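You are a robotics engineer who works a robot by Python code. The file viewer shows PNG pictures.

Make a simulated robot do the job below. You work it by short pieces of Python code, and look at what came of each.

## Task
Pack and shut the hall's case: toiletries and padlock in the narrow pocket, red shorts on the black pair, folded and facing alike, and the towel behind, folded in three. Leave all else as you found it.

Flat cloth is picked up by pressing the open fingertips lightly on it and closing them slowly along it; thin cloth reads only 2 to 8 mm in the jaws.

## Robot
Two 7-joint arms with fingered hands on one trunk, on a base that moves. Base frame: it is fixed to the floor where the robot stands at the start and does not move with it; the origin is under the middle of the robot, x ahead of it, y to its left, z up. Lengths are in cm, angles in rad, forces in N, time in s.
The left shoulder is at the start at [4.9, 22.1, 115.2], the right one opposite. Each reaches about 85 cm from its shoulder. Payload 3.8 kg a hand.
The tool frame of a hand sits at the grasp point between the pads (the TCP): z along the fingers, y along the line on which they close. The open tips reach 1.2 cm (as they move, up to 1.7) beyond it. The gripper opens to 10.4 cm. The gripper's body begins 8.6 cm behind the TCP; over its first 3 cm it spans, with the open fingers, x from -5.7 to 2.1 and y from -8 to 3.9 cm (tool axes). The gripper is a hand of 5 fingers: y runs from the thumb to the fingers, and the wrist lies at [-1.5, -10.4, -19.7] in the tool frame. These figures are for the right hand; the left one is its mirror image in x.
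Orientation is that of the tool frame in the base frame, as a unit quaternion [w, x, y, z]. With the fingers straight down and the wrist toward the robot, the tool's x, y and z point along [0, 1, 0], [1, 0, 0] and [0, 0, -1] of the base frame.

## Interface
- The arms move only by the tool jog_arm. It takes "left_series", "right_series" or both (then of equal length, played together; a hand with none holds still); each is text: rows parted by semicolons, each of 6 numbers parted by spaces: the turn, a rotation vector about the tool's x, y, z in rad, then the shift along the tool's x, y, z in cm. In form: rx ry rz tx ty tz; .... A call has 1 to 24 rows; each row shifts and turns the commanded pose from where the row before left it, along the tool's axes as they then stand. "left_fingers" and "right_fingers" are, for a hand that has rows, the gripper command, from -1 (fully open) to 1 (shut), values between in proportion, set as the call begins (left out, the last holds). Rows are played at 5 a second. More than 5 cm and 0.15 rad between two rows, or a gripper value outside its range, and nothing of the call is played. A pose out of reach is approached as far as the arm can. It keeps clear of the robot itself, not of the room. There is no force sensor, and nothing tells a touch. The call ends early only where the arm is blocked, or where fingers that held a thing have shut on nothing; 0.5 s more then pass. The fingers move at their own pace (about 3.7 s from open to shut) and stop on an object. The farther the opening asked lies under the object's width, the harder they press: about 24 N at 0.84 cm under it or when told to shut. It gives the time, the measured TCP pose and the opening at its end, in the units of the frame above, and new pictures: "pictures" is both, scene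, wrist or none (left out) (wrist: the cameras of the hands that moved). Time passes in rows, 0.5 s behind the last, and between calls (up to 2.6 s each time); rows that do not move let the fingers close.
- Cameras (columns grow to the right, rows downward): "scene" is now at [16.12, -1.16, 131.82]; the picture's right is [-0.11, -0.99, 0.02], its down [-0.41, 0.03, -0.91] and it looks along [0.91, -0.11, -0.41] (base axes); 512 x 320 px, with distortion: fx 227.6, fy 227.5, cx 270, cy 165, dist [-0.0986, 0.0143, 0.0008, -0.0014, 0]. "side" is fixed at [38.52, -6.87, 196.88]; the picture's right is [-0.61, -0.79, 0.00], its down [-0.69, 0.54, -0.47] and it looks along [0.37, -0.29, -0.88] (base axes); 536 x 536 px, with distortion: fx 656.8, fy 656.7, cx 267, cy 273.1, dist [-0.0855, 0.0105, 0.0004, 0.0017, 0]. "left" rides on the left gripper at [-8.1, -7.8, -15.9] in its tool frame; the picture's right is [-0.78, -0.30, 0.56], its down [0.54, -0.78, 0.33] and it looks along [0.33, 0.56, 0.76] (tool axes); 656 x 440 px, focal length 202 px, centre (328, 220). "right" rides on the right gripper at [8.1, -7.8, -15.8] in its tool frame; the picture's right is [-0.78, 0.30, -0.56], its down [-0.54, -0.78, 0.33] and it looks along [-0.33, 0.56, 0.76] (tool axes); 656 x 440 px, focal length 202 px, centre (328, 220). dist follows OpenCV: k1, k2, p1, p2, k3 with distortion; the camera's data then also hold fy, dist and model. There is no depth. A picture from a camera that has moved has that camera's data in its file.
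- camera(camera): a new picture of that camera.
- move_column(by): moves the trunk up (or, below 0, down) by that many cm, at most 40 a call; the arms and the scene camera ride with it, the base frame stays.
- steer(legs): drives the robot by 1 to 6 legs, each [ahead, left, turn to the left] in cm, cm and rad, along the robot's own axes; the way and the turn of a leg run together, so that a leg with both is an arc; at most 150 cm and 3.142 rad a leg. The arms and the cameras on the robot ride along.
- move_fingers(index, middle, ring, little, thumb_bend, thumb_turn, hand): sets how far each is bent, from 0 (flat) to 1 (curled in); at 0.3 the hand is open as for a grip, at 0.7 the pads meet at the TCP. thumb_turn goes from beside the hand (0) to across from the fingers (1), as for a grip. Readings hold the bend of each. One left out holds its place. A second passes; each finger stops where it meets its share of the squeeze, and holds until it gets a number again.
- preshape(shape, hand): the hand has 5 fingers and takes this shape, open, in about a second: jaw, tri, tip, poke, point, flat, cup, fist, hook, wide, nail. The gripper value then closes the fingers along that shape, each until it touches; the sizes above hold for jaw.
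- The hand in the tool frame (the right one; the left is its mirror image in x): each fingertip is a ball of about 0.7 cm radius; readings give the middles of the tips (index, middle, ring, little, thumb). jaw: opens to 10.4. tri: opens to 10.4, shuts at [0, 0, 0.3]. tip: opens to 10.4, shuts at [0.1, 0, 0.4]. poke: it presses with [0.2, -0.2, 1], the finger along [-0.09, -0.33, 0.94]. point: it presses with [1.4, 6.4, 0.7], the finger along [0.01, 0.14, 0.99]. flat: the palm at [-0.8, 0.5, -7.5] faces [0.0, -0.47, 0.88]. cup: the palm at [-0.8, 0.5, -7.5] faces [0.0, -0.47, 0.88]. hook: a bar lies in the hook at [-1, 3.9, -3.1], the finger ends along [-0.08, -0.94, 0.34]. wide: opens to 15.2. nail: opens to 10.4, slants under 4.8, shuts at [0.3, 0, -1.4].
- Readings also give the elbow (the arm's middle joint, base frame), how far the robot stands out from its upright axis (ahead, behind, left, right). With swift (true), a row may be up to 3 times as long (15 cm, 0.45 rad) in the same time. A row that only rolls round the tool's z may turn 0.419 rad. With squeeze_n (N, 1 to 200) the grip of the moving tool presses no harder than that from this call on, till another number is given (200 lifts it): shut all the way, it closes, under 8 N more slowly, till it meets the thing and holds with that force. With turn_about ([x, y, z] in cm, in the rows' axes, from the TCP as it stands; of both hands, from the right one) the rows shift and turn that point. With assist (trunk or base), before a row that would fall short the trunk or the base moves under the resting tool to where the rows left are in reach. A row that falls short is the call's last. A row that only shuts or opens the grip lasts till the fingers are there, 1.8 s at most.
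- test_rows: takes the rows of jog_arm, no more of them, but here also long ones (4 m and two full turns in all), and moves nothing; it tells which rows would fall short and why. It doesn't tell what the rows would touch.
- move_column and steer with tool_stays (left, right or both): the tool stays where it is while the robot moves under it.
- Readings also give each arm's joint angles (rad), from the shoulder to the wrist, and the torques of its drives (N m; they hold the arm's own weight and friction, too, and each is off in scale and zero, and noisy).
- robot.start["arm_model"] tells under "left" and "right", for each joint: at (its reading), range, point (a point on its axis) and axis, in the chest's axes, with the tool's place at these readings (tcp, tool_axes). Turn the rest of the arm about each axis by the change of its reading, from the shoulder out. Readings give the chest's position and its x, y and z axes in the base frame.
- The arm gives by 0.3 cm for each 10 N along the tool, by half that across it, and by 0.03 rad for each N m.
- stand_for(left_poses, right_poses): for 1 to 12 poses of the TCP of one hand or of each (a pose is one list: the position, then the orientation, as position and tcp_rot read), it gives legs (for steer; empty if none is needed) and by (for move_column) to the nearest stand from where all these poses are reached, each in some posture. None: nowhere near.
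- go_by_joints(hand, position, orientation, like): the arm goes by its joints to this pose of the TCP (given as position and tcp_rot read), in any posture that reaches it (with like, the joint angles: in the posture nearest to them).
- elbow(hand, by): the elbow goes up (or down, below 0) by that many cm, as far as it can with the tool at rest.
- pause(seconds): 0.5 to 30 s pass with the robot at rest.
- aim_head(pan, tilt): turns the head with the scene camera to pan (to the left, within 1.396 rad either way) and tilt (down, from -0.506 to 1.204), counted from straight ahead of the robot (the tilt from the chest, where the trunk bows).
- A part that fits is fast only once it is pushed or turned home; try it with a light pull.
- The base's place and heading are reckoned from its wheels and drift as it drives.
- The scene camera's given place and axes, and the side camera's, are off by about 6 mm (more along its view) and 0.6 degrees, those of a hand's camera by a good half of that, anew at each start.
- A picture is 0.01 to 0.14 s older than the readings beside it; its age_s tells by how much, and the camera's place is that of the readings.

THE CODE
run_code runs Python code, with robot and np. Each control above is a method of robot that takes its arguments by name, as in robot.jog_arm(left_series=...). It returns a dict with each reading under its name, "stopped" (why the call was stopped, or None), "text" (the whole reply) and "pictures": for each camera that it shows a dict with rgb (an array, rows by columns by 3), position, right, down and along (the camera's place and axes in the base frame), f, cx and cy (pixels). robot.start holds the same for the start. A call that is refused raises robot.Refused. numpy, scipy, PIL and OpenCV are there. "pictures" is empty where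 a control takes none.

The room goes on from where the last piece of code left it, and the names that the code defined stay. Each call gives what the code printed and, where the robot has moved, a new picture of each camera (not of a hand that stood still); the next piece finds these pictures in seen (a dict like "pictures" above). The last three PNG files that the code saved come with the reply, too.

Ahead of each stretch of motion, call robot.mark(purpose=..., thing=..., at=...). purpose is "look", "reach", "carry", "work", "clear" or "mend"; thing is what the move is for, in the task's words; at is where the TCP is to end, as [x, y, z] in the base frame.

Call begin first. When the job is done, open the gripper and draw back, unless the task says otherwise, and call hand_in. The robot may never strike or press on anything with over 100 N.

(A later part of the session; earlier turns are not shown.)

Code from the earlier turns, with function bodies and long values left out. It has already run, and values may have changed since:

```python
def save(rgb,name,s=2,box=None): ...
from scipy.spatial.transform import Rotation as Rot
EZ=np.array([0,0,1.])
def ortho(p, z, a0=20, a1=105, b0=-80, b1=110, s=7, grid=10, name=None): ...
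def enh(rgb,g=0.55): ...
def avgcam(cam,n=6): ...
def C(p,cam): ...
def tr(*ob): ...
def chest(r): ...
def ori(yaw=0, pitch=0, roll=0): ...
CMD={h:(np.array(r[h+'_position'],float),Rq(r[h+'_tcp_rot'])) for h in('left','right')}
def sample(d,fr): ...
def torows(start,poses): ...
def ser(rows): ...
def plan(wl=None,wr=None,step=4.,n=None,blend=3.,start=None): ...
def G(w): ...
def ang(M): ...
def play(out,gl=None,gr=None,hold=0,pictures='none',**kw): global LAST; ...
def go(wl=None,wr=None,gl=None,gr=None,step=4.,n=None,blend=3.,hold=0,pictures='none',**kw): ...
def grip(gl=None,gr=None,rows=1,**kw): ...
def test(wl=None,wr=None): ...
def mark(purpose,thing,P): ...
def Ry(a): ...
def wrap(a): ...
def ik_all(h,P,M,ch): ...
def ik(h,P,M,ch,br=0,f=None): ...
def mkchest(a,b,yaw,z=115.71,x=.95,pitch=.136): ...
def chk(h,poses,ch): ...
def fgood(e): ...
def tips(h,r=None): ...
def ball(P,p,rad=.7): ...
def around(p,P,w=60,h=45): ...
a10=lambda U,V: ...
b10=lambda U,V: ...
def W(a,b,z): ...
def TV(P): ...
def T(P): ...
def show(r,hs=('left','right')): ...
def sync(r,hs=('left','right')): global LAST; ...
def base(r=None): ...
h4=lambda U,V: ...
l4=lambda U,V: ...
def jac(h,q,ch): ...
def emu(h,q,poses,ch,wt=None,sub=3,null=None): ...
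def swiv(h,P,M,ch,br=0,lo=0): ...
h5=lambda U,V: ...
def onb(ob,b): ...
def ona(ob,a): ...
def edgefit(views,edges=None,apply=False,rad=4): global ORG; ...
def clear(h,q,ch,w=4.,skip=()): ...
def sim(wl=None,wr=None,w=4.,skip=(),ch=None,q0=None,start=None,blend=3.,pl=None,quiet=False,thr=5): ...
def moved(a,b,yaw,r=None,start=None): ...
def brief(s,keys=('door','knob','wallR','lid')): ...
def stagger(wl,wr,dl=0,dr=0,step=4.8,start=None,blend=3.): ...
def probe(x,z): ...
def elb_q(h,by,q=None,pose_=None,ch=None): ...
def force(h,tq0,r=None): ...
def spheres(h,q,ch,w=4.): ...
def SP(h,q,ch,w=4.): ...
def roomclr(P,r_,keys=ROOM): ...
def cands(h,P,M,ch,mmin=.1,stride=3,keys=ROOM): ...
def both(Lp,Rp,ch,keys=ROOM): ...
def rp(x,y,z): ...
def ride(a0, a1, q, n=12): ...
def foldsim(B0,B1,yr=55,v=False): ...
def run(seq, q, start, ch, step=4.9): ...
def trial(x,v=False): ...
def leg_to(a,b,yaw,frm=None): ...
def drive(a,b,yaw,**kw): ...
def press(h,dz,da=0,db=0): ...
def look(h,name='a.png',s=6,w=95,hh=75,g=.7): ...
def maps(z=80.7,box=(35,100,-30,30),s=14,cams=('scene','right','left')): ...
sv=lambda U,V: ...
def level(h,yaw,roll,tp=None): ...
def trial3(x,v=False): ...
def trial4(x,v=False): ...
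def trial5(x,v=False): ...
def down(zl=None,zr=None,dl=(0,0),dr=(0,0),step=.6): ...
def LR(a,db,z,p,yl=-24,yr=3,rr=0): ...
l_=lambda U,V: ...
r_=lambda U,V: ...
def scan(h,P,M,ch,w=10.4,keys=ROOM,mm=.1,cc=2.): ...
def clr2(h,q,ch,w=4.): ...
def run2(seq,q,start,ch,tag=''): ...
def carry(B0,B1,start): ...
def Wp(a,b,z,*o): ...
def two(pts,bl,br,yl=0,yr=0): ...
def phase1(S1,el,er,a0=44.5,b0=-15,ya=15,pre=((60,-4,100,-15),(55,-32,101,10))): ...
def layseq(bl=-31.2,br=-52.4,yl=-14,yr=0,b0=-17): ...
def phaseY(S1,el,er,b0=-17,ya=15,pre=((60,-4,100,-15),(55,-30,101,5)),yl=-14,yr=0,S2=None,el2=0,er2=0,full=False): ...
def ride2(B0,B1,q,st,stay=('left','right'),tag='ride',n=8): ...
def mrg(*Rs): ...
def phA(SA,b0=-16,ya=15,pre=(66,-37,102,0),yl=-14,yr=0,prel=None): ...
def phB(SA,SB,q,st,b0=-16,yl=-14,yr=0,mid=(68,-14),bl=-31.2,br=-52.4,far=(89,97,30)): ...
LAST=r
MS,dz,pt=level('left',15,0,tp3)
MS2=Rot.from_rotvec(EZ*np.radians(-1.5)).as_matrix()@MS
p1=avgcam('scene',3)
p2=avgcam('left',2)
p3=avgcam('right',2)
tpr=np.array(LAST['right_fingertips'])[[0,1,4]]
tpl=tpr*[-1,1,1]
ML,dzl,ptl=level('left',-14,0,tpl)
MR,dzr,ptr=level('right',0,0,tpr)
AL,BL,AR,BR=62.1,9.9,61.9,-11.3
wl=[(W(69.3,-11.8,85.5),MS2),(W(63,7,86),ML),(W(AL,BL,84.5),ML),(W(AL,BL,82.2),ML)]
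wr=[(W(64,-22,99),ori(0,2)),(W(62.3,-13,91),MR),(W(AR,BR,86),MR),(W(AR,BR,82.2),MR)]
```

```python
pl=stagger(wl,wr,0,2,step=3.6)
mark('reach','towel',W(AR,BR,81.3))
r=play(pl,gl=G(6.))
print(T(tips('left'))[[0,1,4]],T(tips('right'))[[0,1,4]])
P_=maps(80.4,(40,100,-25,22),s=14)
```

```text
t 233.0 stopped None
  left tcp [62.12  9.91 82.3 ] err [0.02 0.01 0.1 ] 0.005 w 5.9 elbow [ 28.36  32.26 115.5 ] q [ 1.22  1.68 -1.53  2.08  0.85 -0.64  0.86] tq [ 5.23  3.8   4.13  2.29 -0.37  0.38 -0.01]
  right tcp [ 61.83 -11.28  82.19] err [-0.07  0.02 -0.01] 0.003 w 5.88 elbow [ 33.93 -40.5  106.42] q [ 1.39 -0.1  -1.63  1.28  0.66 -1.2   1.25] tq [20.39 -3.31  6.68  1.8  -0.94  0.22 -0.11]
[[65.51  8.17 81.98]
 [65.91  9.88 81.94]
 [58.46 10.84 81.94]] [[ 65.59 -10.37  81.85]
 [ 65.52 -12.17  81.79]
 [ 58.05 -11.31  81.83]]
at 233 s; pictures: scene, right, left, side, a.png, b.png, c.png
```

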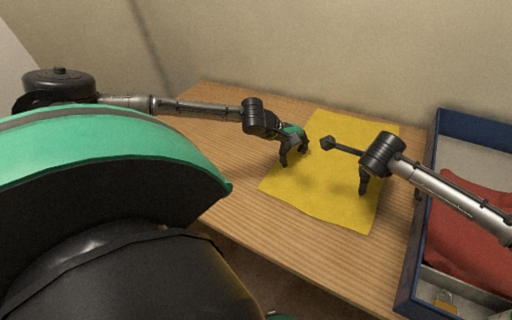

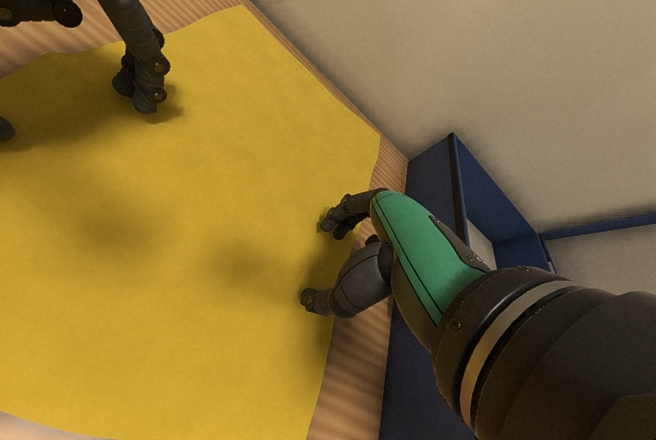

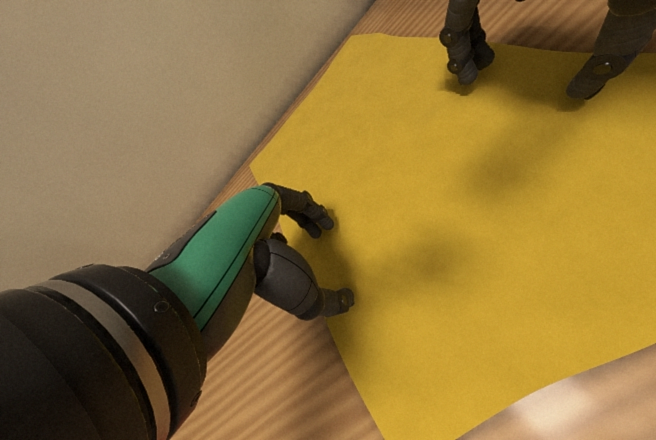

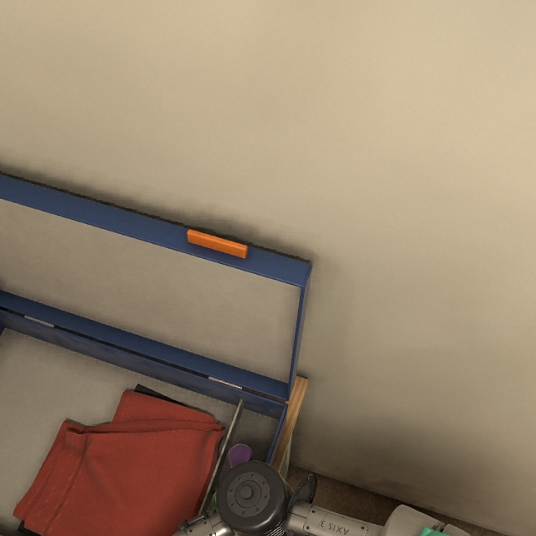

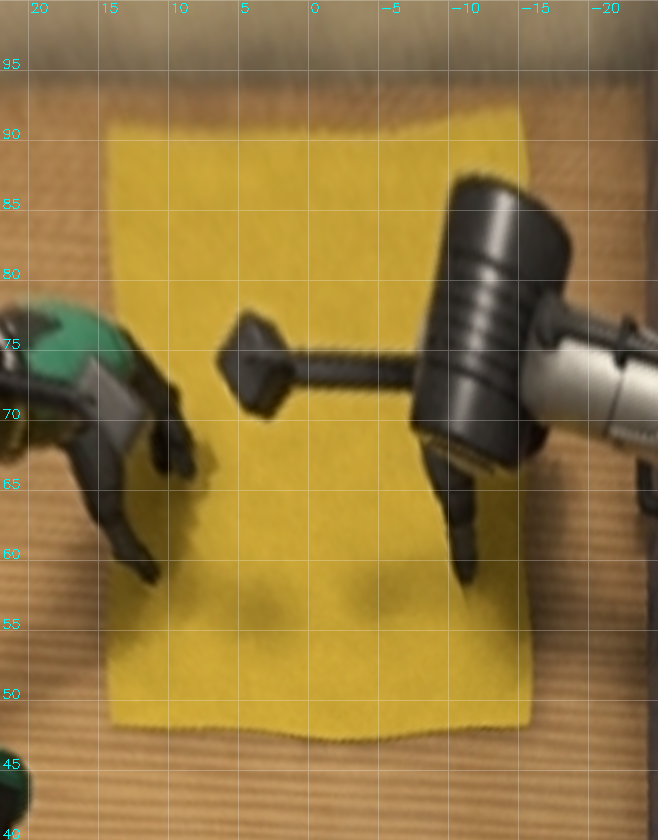

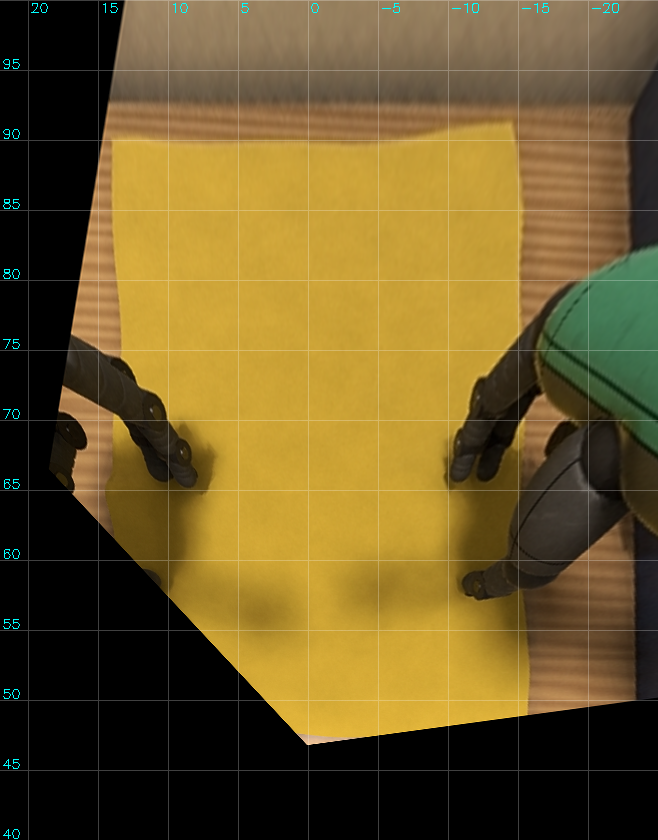

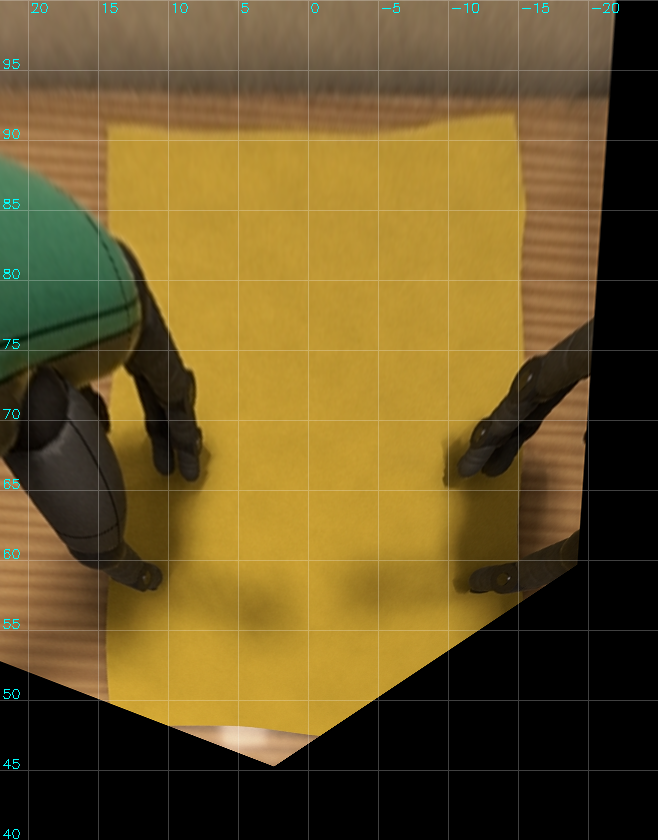

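```python
g=down(zl=81.2,zr=81.05)
gl_,gr_=g['left'],g['right']
if min(gl_,gr_)<.1:
    g2=down(zl=81.2-(.2-gl_) if gl_<.1 else None,zr=81.05-(.2-gr_) if gr_<.1 else None)
```

```text
t 234.1 stopped None
  left tcp [62.13  9.85 81.44] err [ 0.03 -0.05  0.24] 0.007 w 5.9 elbow [ 28.75  32.1  115.3 ] q [ 1.2   1.66 -1.54  2.07  0.82 -0.62  0.89] tq [ 4.32  3.44  3.08  3.03  0.    0.17 -0.05]
  right tcp [ 61.87 -11.26  81.12] err [-0.03  0.04  0.07] 0.003 w 5.88 elbow [ 33.74 -40.24 105.91] q [ 1.38 -0.11 -1.64  1.25  0.64 -1.18  1.26] tq [19.34 -3.71  6.28  1.83 -0.8   0.14 -0.1 ]
   left dF [2.29 0.51 0.75] give 0.14
   right dF [ 0.01 -0.91  1.88] give 0.08
t 234.7 stopped None
  right tcp [ 61.9  -11.26  81.07] err [0.   0.04 0.14] 0.003 w 5.88 elbow [ 33.75 -40.25 105.79] q [ 1.37 -0.11 -1.64  1.25  0.64 -1.18  1.26] tq [18.75 -4.04  6.04  1.46 -0.6   0.03 -0.16]
   right dF [-0.84 -0.86  1.67] give 0.07
at 235 s; pictures: scene, right, left, side
```

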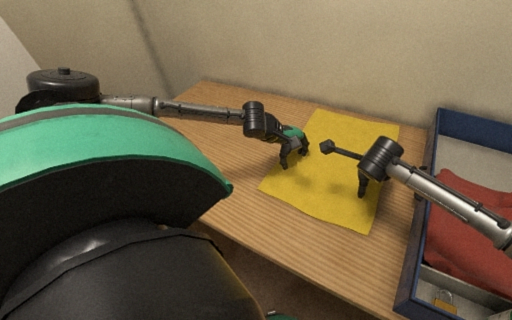

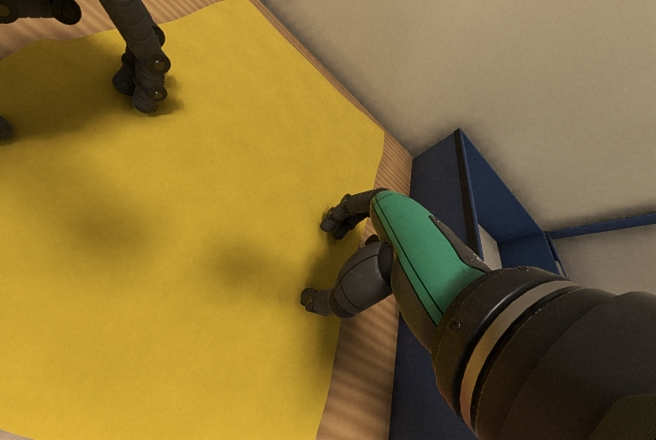

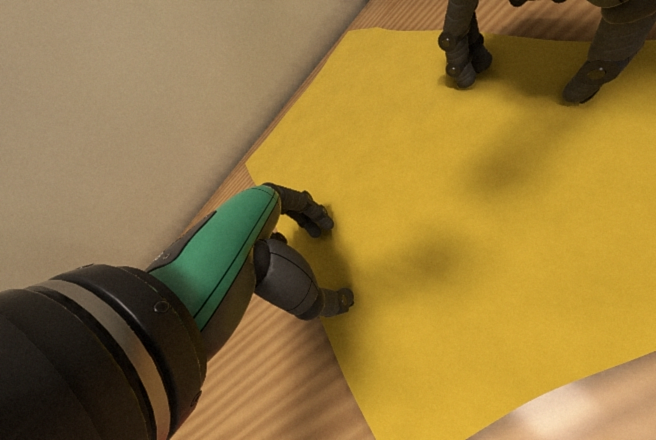

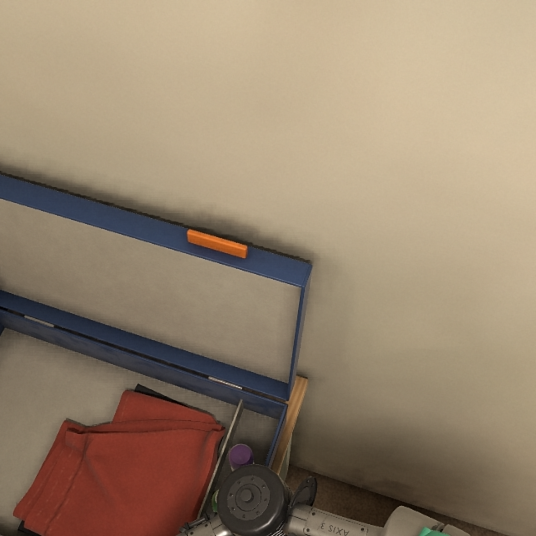

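```python
mark('work','towel',CMD['right'][0])
n=13
pl={h:[(CMD[h][0]-EZ*.1*min(1,(i+1)/8),CMD[h][1]) for i in range(n)] for h in('left','right')}
r=play(pl,gl=1,gr=1,squeeze_n=18)
print(r['left_fingertips'],r['right_fingertips'])
look('left','a.png');look('right','b.png')
p1=avgcam('scene',3);ortho(C(p1,'scene'),80.4,40,100,-25,22,s=14,grid=5,name='c.png')
```

```text
t 240.1 stopped None
  left tcp [62.11  9.84 81.47] err [ 0.01 -0.06  0.37] 0.007 w 0.0 elbow [ 28.75  32.1  115.3 ] q [ 1.2   1.66 -1.54  2.07  0.82 -0.62  0.89] tq [ 4.26  4.01  3.05  1.92 -0.37  0.17 -0.07]
  right tcp [ 61.89 -11.35  81.08] err [-0.01 -0.05  0.25] 0.005 w 0.0 elbow [ 33.75 -40.25 105.79] q [ 1.37 -0.11 -1.64  1.25  0.64 -1.18  1.26] tq [18.46 -3.28  5.86  1.28 -0.67  0.11 -0.11]
[[-0.91, 0.17, 0.38], [1.15, 0.02, 0.35], [2.55, -0.45, -6.66], [3.66, -0.47, -7.16], [-0.01, -1.34, 0.41]] [[1.06, 0.14, 0.35], [-0.64, 0.38, 0.29], [-2.49, -0.54, -6.51], [-3.68, -0.49, -7.02], [0.22, -1.15, 0.31]]
at 240 s; pictures: scene, right, left, side, a.png, b.png, c.png
```

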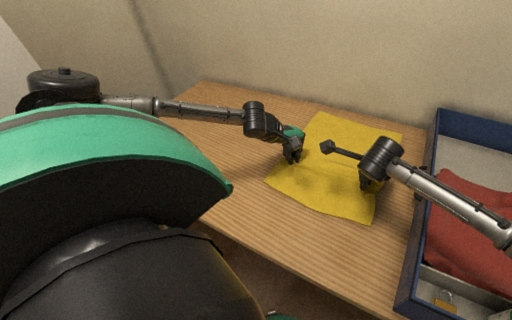

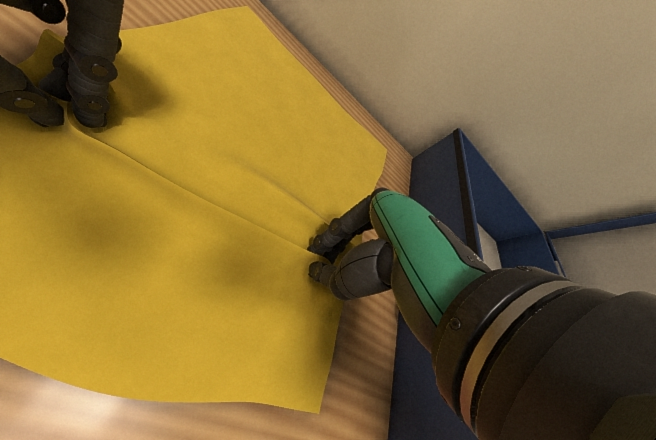

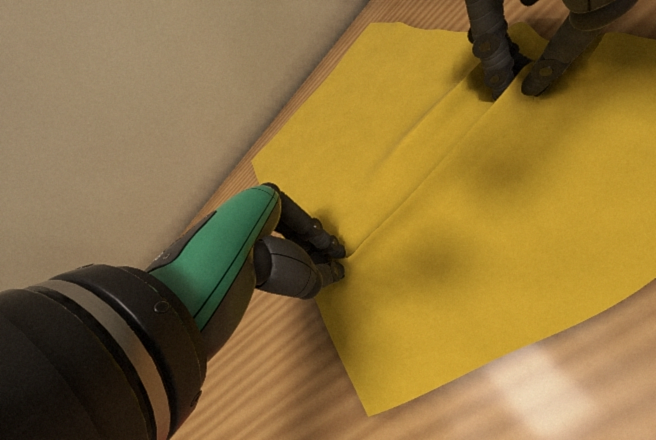

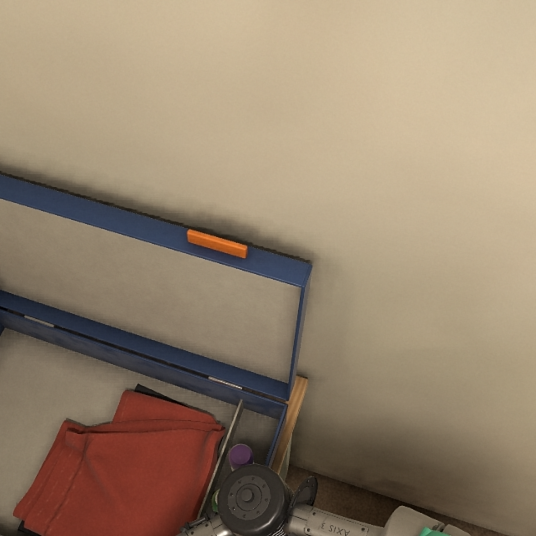

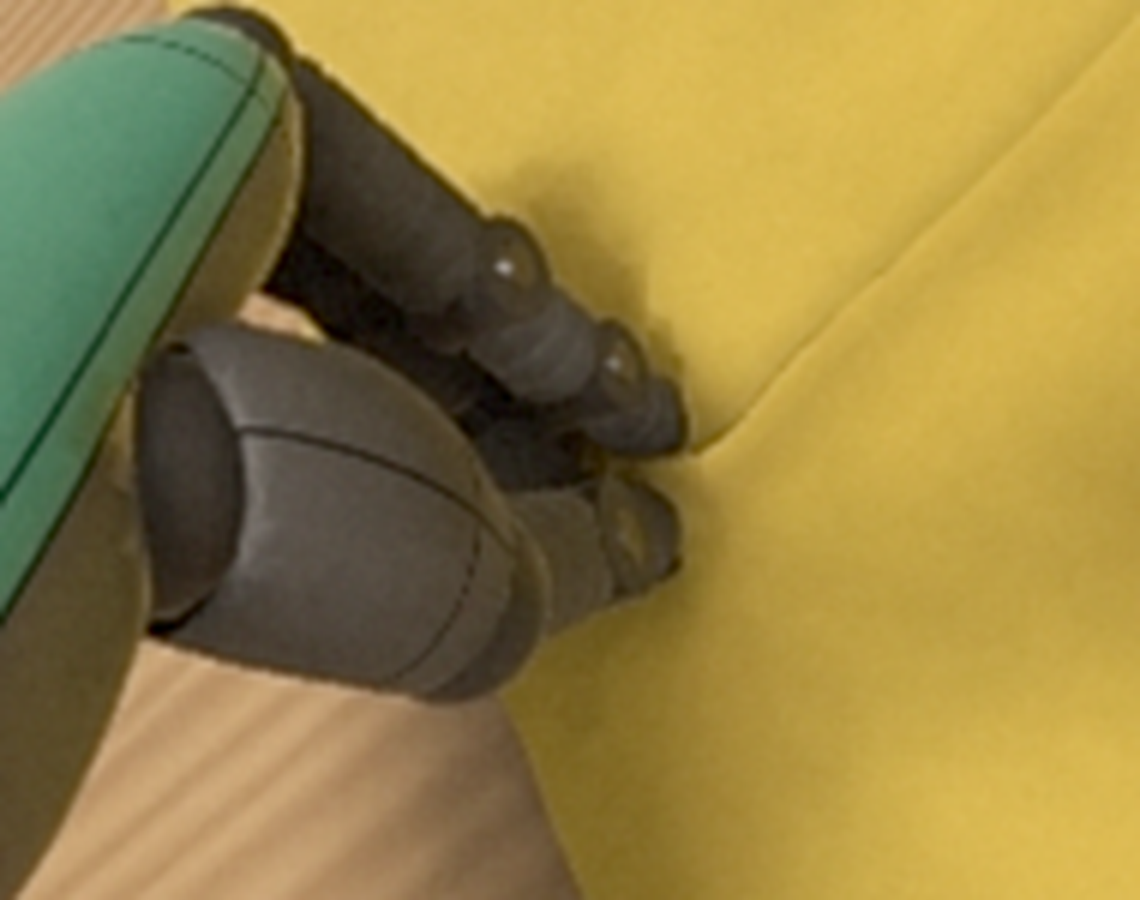

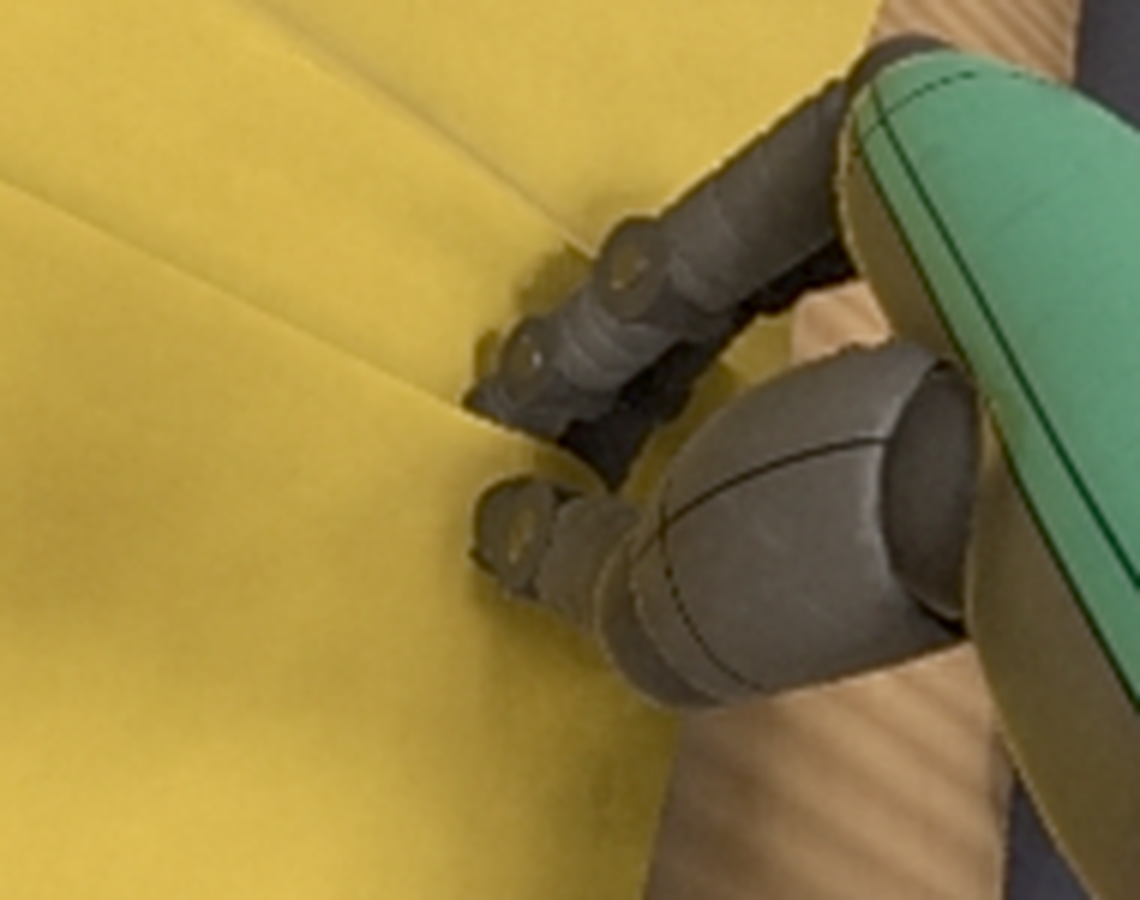

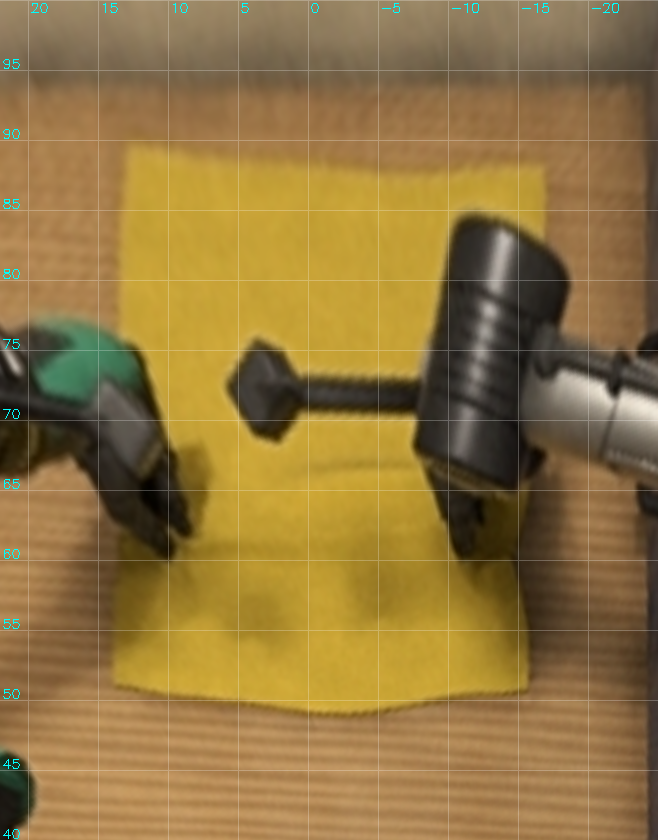

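```python
wl=[Wp(62.3,BL,86,-14,1),Wp(64.5,BL-1,99,-14,5)];wr=[Wp(62.1,BR,85.7,0,1),Wp(64.5,BR-1,98.7,0,5)]
s_=sim(wl,wr,w=0,skip=('table',))
mark('carry','towel',W(79.3,-52.4,82.6))
r=go(wl,wr,step=2.4)
print(r['left_fingertips'],r['right_fingertips'])
p1=avgcam('scene',3);save(p1['rgb'],'a.png',4,(220,60,476,260))
```

```text
left n 9 margin 0.36 j4@5 end q [ 1.42  1.74 -1.24  2.15  1.25 -0.95  0.6 ] elbow [ 26.5   32.68 116.94] {'door': (2.9, 'el', 7)}
right n 9 margin 0.29 j2@0 end q [ 1.63 -0.08 -1.43  1.34  0.81 -1.36  1.13] elbow [ 35.04 -41.54 113.61] {}
arm-arm (1.4, 'cam', 'cam', 0)
t 242.8 stopped None
  left tcp [64.55  8.88 99.16] err [ 0.05 -0.02  0.16] 0.007 w 0.0 elbow [ 26.7   32.63 116.61] q [ 1.49  1.74 -1.28  2.15  1.25 -0.98  0.6 ] tq [ 4.67  1.66  4.29  0.73 -0.47  0.57 -0.02]
  right tcp [ 64.56 -12.33  98.75] err [ 0.06 -0.03  0.05] 0.003 w 0.0 elbow [ 35.14 -41.92 116.01] q [ 1.72 -0.07 -1.53  1.35  0.91 -1.3   1.19] tq [20.79  0.95  7.   -0.36 -1.2   0.3  -0.11]
[[-0.91, 0.17, 0.38], [1.16, 0.04, 0.28], [2.55, -0.45, -6.66], [3.66, -0.47, -7.16], [-0.03, -1.19, 0.36]] [[1.06, 0.14, 0.35], [-1.21, 0.08, 0.34], [-2.49, -0.54, -6.51], [-3.68, -0.49, -7.02], [0.16, -1.03, 0.27]]
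at 244 s; pictures: scene, right, left, side, a.png
```

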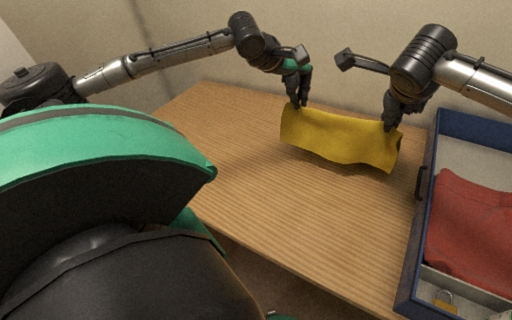

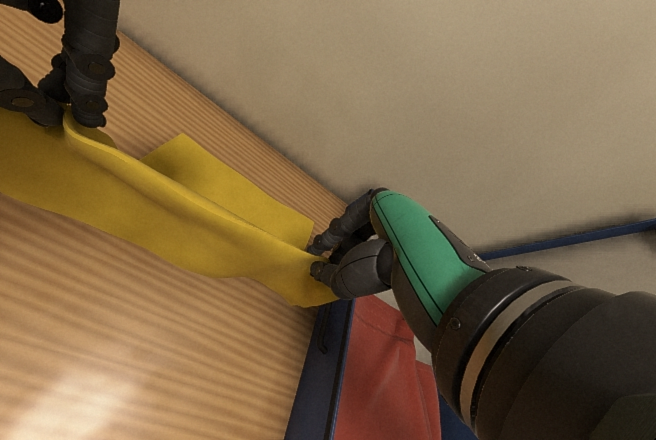

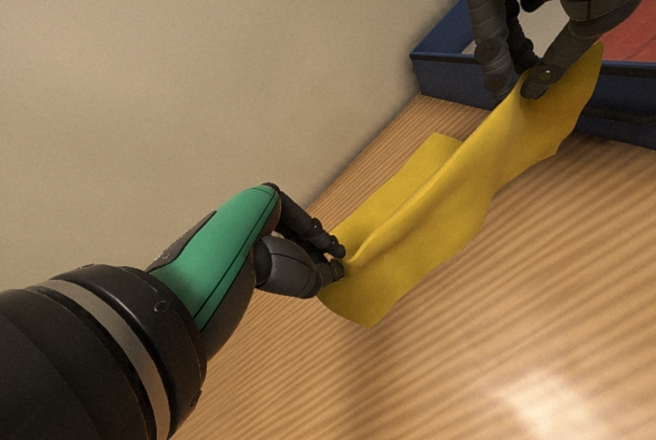

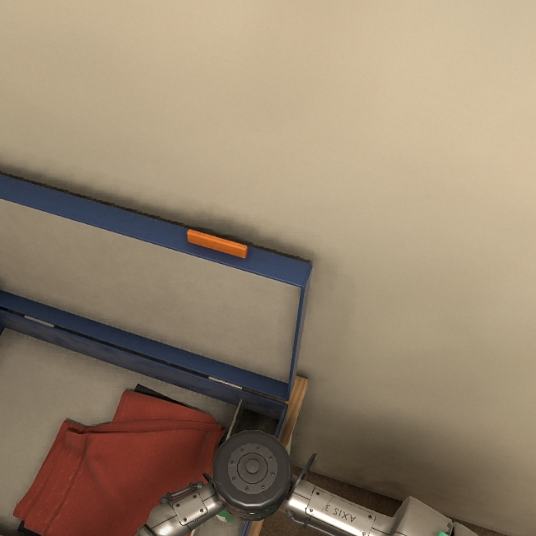

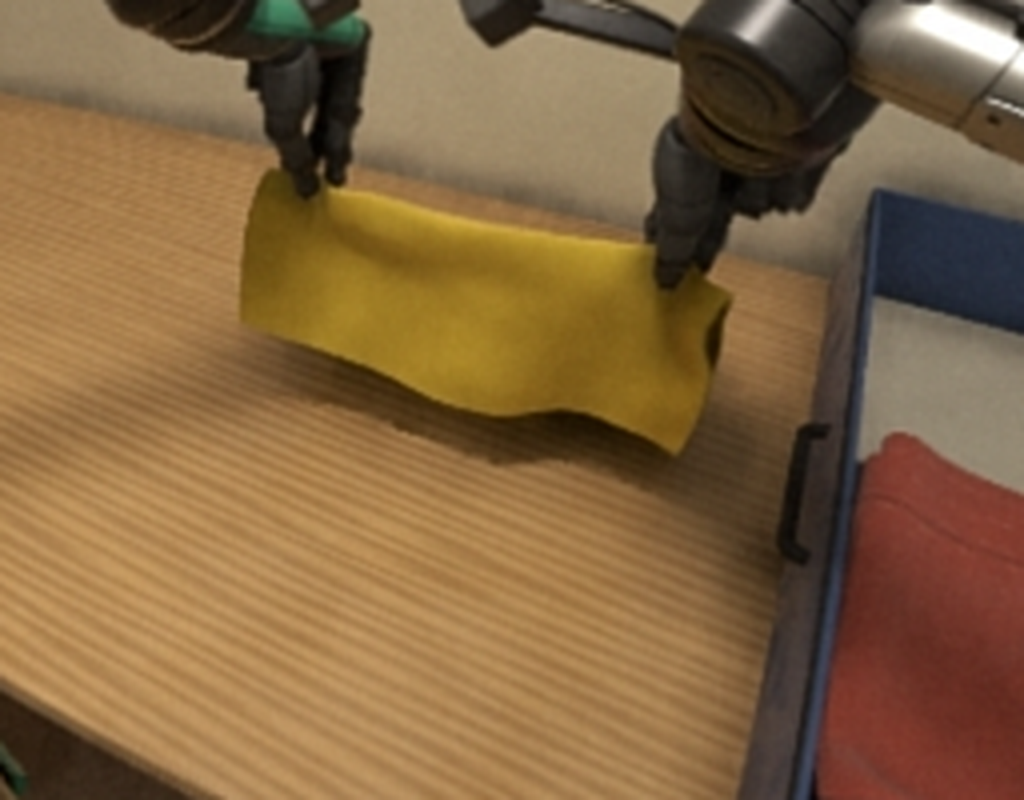

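```python
for k in ['lid1','lid2','lid3','lid4']:
    pass
def phB(SB,yl=-14,yr=0,mid=(69,-16),bl=-31.2,br=-52.4,far=(88.5,97,30),pf=8):
    q={h:np.array(LAST[h+'_joint angles']) for h in('left','right')};st=dict(CMD);ch=chest(LAST)
    seq=[([Wp(68,6,120.5,yl,15),Wp(mid[0],mid[1],121.5,yl,15)],[Wp(68,6-21.2,120.2,yr,15),Wp(mid[0],mid[1]-21.2,121.2,yr,15)])]
    q,st,R0=run2(seq,q,st,ch,'lift')
    q,st,Rr=ride2(base(),SB,q,st);ch=mkchest(*SB)
    seq=[two([(74,121,20),(76,110,20)],bl,br,yl,yr),two([far],bl,br,yl,yr),two([(86,93,25),(81,87,15),(79.3,82.6,pf)],bl,br,yl,yr),two([(77,98,15)],bl,br,yl,yr)]
    q,st,R1=run2(seq,q,st,ch,'lay')
    return q,st,mrg(R0,Rr),R1
for SB in [(16,-5,-15),(16,-5,-10),(15,-5,-10),(16,-3,-10),(15,-6,-8)]:
    for mid in [(69,-14),(71,-10)]:
        q,st,R0,R1=phB(SB,mid=mid);print(SB,mid,R0,'\n     ',R1)
```

```text
(16, -5, -15) (69, -14) {'mg': (0.27, 'ride', 'l', 6), 'rc': (2.9, 'lift', 0, 0, 'l', ('el', 'door')), 'aa': (1.8, 'lift', 0, 0)} 
      {'mg': (0.28, 'lay', 2, 'l', 2), 'rc': (0.4, 'lay', 2, 4, 'r', ('wr', 'lid1')), 'aa': (1.9, 'lay', 2, 4)}
(16, -5, -15) (71, -10) {'mg': (0.31, 'ride', 'l', 6), 'rc': (2.9, 'lift', 0, 0, 'l', ('el', 'door')), 'aa': (1.8, 'lift', 0, 0)} 
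      {'mg': (0.28, 'lay', 2, 'l', 2), 'rc': (0.4, 'lay', 2, 4, 'r', ('wr', 'lid1')), 'aa': (1.9, 'lay', 2, 4)}
(16, -5, -10) (69, -14) {'mg': (0.32, 'lift', 0, 'r', 2), 'rc': (2.9, 'lift', 0, 0, 'l', ('el', 'door')), 'aa': (1.8, 'lift', 0, 0)} 
      {'mg': (0.05, 'lay', 2, 'l', 2), 'rc': (0.4, 'lay', 2, 4, 'r', ('wr', 'lid1')), 'aa': (1.9, 'lay', 2, 4)}
(16, -5, -10) (71, -10) {'mg': (0.32, 'lift', 0, 'r', 2), 'rc': (2.9, 'lift', 0, 0, 'l', ('el', 'door')), 'aa': (1.8, 'lift', 0, 0)} 
      {'mg': (0.05, 'lay', 2, 'l', 2), 'rc': (0.4, 'lay', 2, 4, 'r', ('wr', 'lid1')), 'aa': (1.9, 'lay', 2, 4)}
(15, -5, -10) (69, -14) {'mg': (0.32, 'lift', 0, 'r', 2), 'rc': (2.9, 'lift', 0, 0, 'l', ('el', 'door')), 'aa': (1.8, 'lift', 0, 0)} 
      {'mg': (-0.43, 'lay', 2, 'l', 4), 'rc': (0.4, 'lay', 2, 4, 'r', ('wr', 'lid1')), 'aa': (2.0, 'lay', 2, 4)}
(15, -5, -10) (71, -10) {'mg': (0.32, 'lift', 0, 'r', 2), 'rc': (2.9, 'lift', 0, 0, 'l', ('el', 'door')), 'aa': (1.8, 'lift', 0, 0)} 
      {'mg': (-0.43, 'lay', 2, 'l', 4), 'rc': (0.4, 'lay', 2, 4, 'r', ('wr', 'lid1')), 'aa': (2.0, 'lay', 2, 4)}
(16, -3, -10) (69, -14) {'mg': (0.32, 'lift', 0, 'r', 2), 'rc': (2.9, 'lift', 0, 0, 'l', ('el', 'door')), 'aa': (1.8, 'lift', 0, 0)} 
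      {'mg': (-0.79, 'lay', 3, 'l', 4), 'rc': (0.4, 'lay', 2, 4, 'r', ('wr', 'lid1')), 'aa': (2.0, 'lay', 3, 0)}
(16, -3, -10) (71, -10) {'mg': (0.32, 'lift', 0, 'r', 2), 'rc': (2.9, 'lift', 0, 0, 'l', ('el', 'door')), 'aa': (1.8, 'lift', 0, 0)} 
      {'mg': (-0.79, 'lay', 3, 'l', 4), 'rc': (0.4, 'lay', 2, 4, 'r', ('wr', 'lid1')), 'aa': (2.0, 'lay', 3, 0)}
(15, -6, -8) (69, -14) {'mg': (0.32, 'lift', 0, 'r', 2), 'rc': (2.9, 'lift', 0, 0, 'l', ('el', 'door')), 'aa': (1.8, 'lift', 0, 0)} 
      {'mg': (-0.5, 'lay', 1, 'l', 4), 'rc': (0.4, 'lay', 2, 4, 'r', ('wr', 'lid1')), 'aa': (2.1, 'lay', 2, 4)}
(15, -6, -8) (71, -10) {'mg': (0.32, 'lift', 0, 'r', 2), 'rc': (2.9, 'lift', 0, 0, 'l', ('el', 'door')), 'aa': (1.8, 'lift', 0, 0)} 
      {'mg': (-0.5, 'lay', 1, 'l', 4), 'rc': (0.4, 'lay', 2, 4, 'r', ('wr', 'lid1')), 'aa': (2.1, 'lay', 2, 4)}
at 244 s; pictures: none, as the robot has not moved
```

```python
wl=[Wp(67.5,7.5,111,-14,11),Wp(68.5,5,121.3,-14,15),Wp(70,-12,121.8,-14,15)];wr=[Wp(67.5,7.5-21.2,110.7,0,11),Wp(68.5,5-21.2,121,0,15),Wp(70,-33.2,121.5,0,15)]
s_=sim(wl,wr,w=0,skip=('table',));test(wl,wr)
r=go(wl,wr,step=3.0)
print(r['left_fingertips'],r['right_fingertips'])
mark('look','towel',CMD['right'][0])
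r=robot.aim_head(pan=-.1,tilt=.65);LAST=r
p1=avgcam('scene',3);save(p1['rgb'],'a.png',2.4)
```

```text
left n 20 margin 0.37 j4@0 end q [ 1.86  0.89 -1.08  1.76  1.07 -1.56  0.8 ] elbow [ 44.94  18.29 119.78] {'door': (2.9, 'el', 0)}
right n 20 margin 0.32 j2@6 end q [ 1.95  0.29 -1.24  1.25  1.12 -1.3   0.66] elbow [ 30.71 -51.78 123.28] {}
arm-arm (1.8, 'cam', 'cam', 1)
every row is in reach
left fingertips at the last pose, as now bent (base frame): [[65.4, 28.6, 121.5], [64.6, 30.5, 121.6], [62.0, 30.9, 128.1], [61.4, 32.0, 128.6], [63.8, 29.0, 121.2]]
right fingertips at the last pose, as now bent (base frame): [[76.2, 12.7, 121.2], [77.4, 10.8, 121.3], [76.2, 8.4, 127.7], [76.8, 7.3, 128.2], [75.7, 11.2, 121.0]]
t 247.4 stopped None
  left tcp [ 70.16 -12.12 121.83] err [ 0.16 -0.12  0.03] 0.01 w 0.0 elbow [ 45.01  17.97 119.82] q [ 1.86  0.88 -1.08  1.75  1.07 -1.57  0.8 ] tq [11.   -1.41  3.92  0.25 -0.92  0.6  -0.02]
  right tcp [ 70.02 -33.36 121.53] err [ 0.02 -0.16  0.03] 0.005 w 0.0 elbow [ 29.42 -52.16 125.99] q [ 2.07  0.32 -1.42  1.25  1.27 -1.2   0.7 ] tq [22.88  1.04  6.87 -2.13 -0.8   0.75 -0.14]
[[-0.91, 0.17, 0.38], [1.16, 0.04, 0.28], [2.55, -0.45, -6.66], [3.66, -0.47, -7.16], [-0.03, -1.19, 0.36]] [[1.06, 0.14, 0.35], [-1.21, 0.08, 0.34], [-2.49, -0.54, -6.51], [-3.68, -0.49, -7.02], [0.16, -1.03, 0.27]]
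at 249 s; pictures: scene, right, left, side, a.png
```

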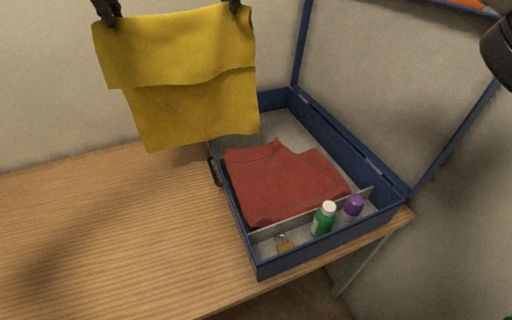

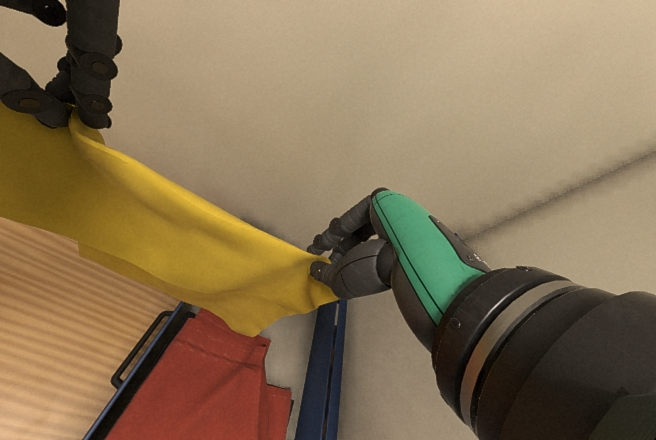

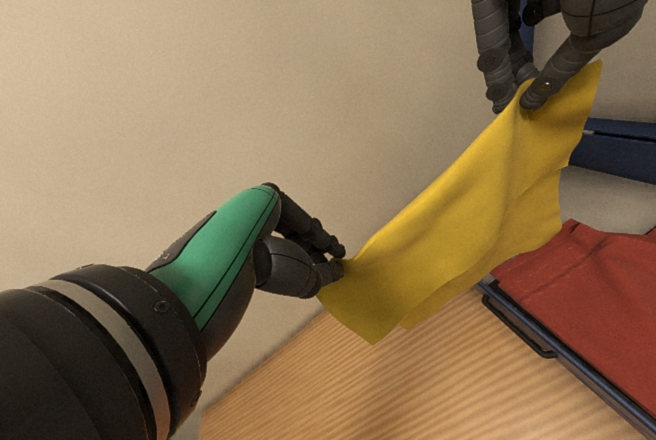

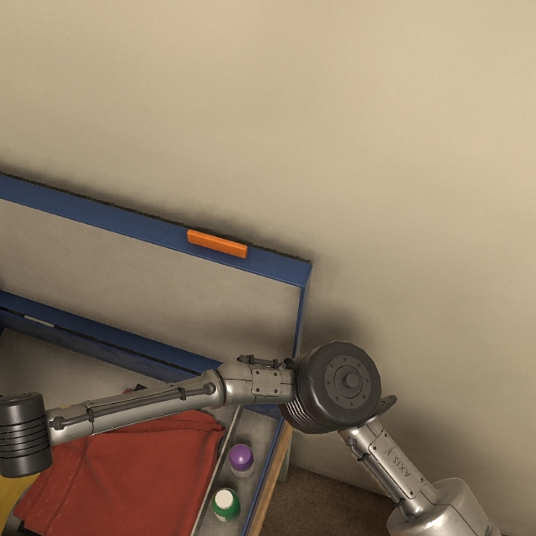

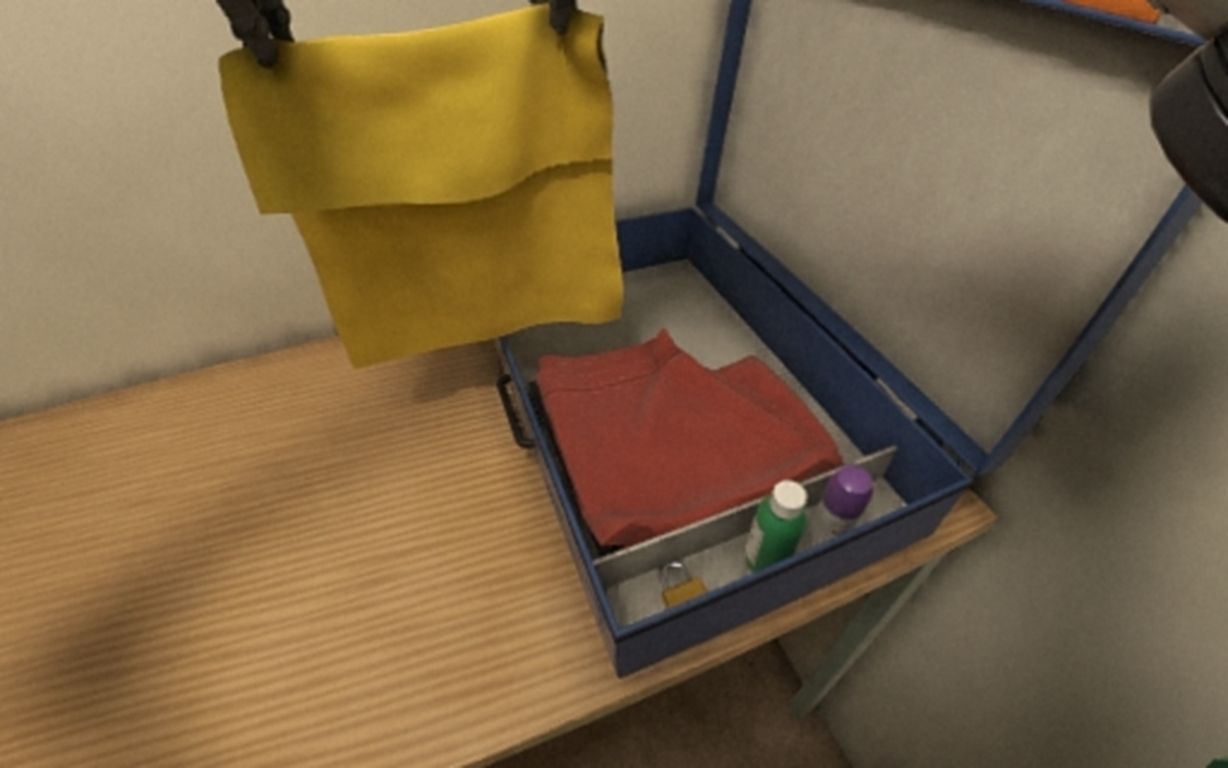

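```python
pL=avgcam('left',2);pR=avgcam('right',2)
save(enh(pL['rgb']) if False else pL['rgb'],'a.png',4,(320,40,620,360));save(pR['rgb'],'b.png',3,(0,80,380,360))
for nm,obs in {'shortL':[('scene',p1,(108.3,88.3)),('left',pL,(375,345))],'longL':[('scene',p1,(147.9,152.9)),('left',pL,(403,329))],'longR':[('scene',p1,(258.8,132.9)),('left',pL,(560,232))],'shortR':[('scene',p1,(254.6,66.7)),('left',pL,(569,166))],'topR':[('scene',p1,(251,7)),('left',pL,(600,61))]}.items():
    print(nm,tr(*obs))
SB=(16,-5.5,-15.)
q={h:np.array(LAST[h+'_joint angles']) for h in('left','right')}
q1,st1,R=ride2(base(),SB,q,dict(CMD));print(R,leg_to(*SB),q1)
seq=[two([(74,121,20),(76,110,20)],-31.2,-52.4,-14,0),two([(88.5,97,30)],-31.2,-52.4,-14,0),two([(86,93,25),(81,87,15),(79.3,82.6,8)],-31.2,-52.4,-14,0)]
print(run2(seq,q1,st1,mkchest(*SB))[2])
```

```text
shortL (array([ 65.42,  -8.43, 111.68]), [0.15, 0.15], array([ 58.9 ,  29.69, 111.68]))
longL (array([72.43, -7.88, 90.48]), [0.38, 0.38], array([64.39, 34.08, 90.48]))
longR (array([ 69.72, -38.42,  90.22]), [0.52, 0.52], array([79.27,  7.27, 90.22]))
shortR (array([ 68.48, -36.76, 109.52]), [0.09, 0.09], array([ 77.31,   7.96, 109.52]))
topR (array([ 67.16, -35.89, 121.45]), [0.1, 0.1], array([ 75.73,   7.93, 121.45]))
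{'mg': (0.29, 'ride', 'l', 6), 'rc': (5.7, 'ride', 'r', ('el', 'lid5')), 'aa': (99,)} [4.75, 11.91, 0.0473] {'left': array([ 1.92,  0.59, -1.13,  1.82,  1.02, -1.72,  1.07]), 'right': array([ 2.07,  0.79, -1.38,  1.66,  1.33, -1.26,  0.67])}
{'mg': (0.3, '', 0, 'l', 6), 'rc': (0.4, '', 2, 4, 'r', ('wr', 'lid1')), 'aa': (1.9, '', 2, 4)}
at 249 s; pictures: a.png, b.png
```

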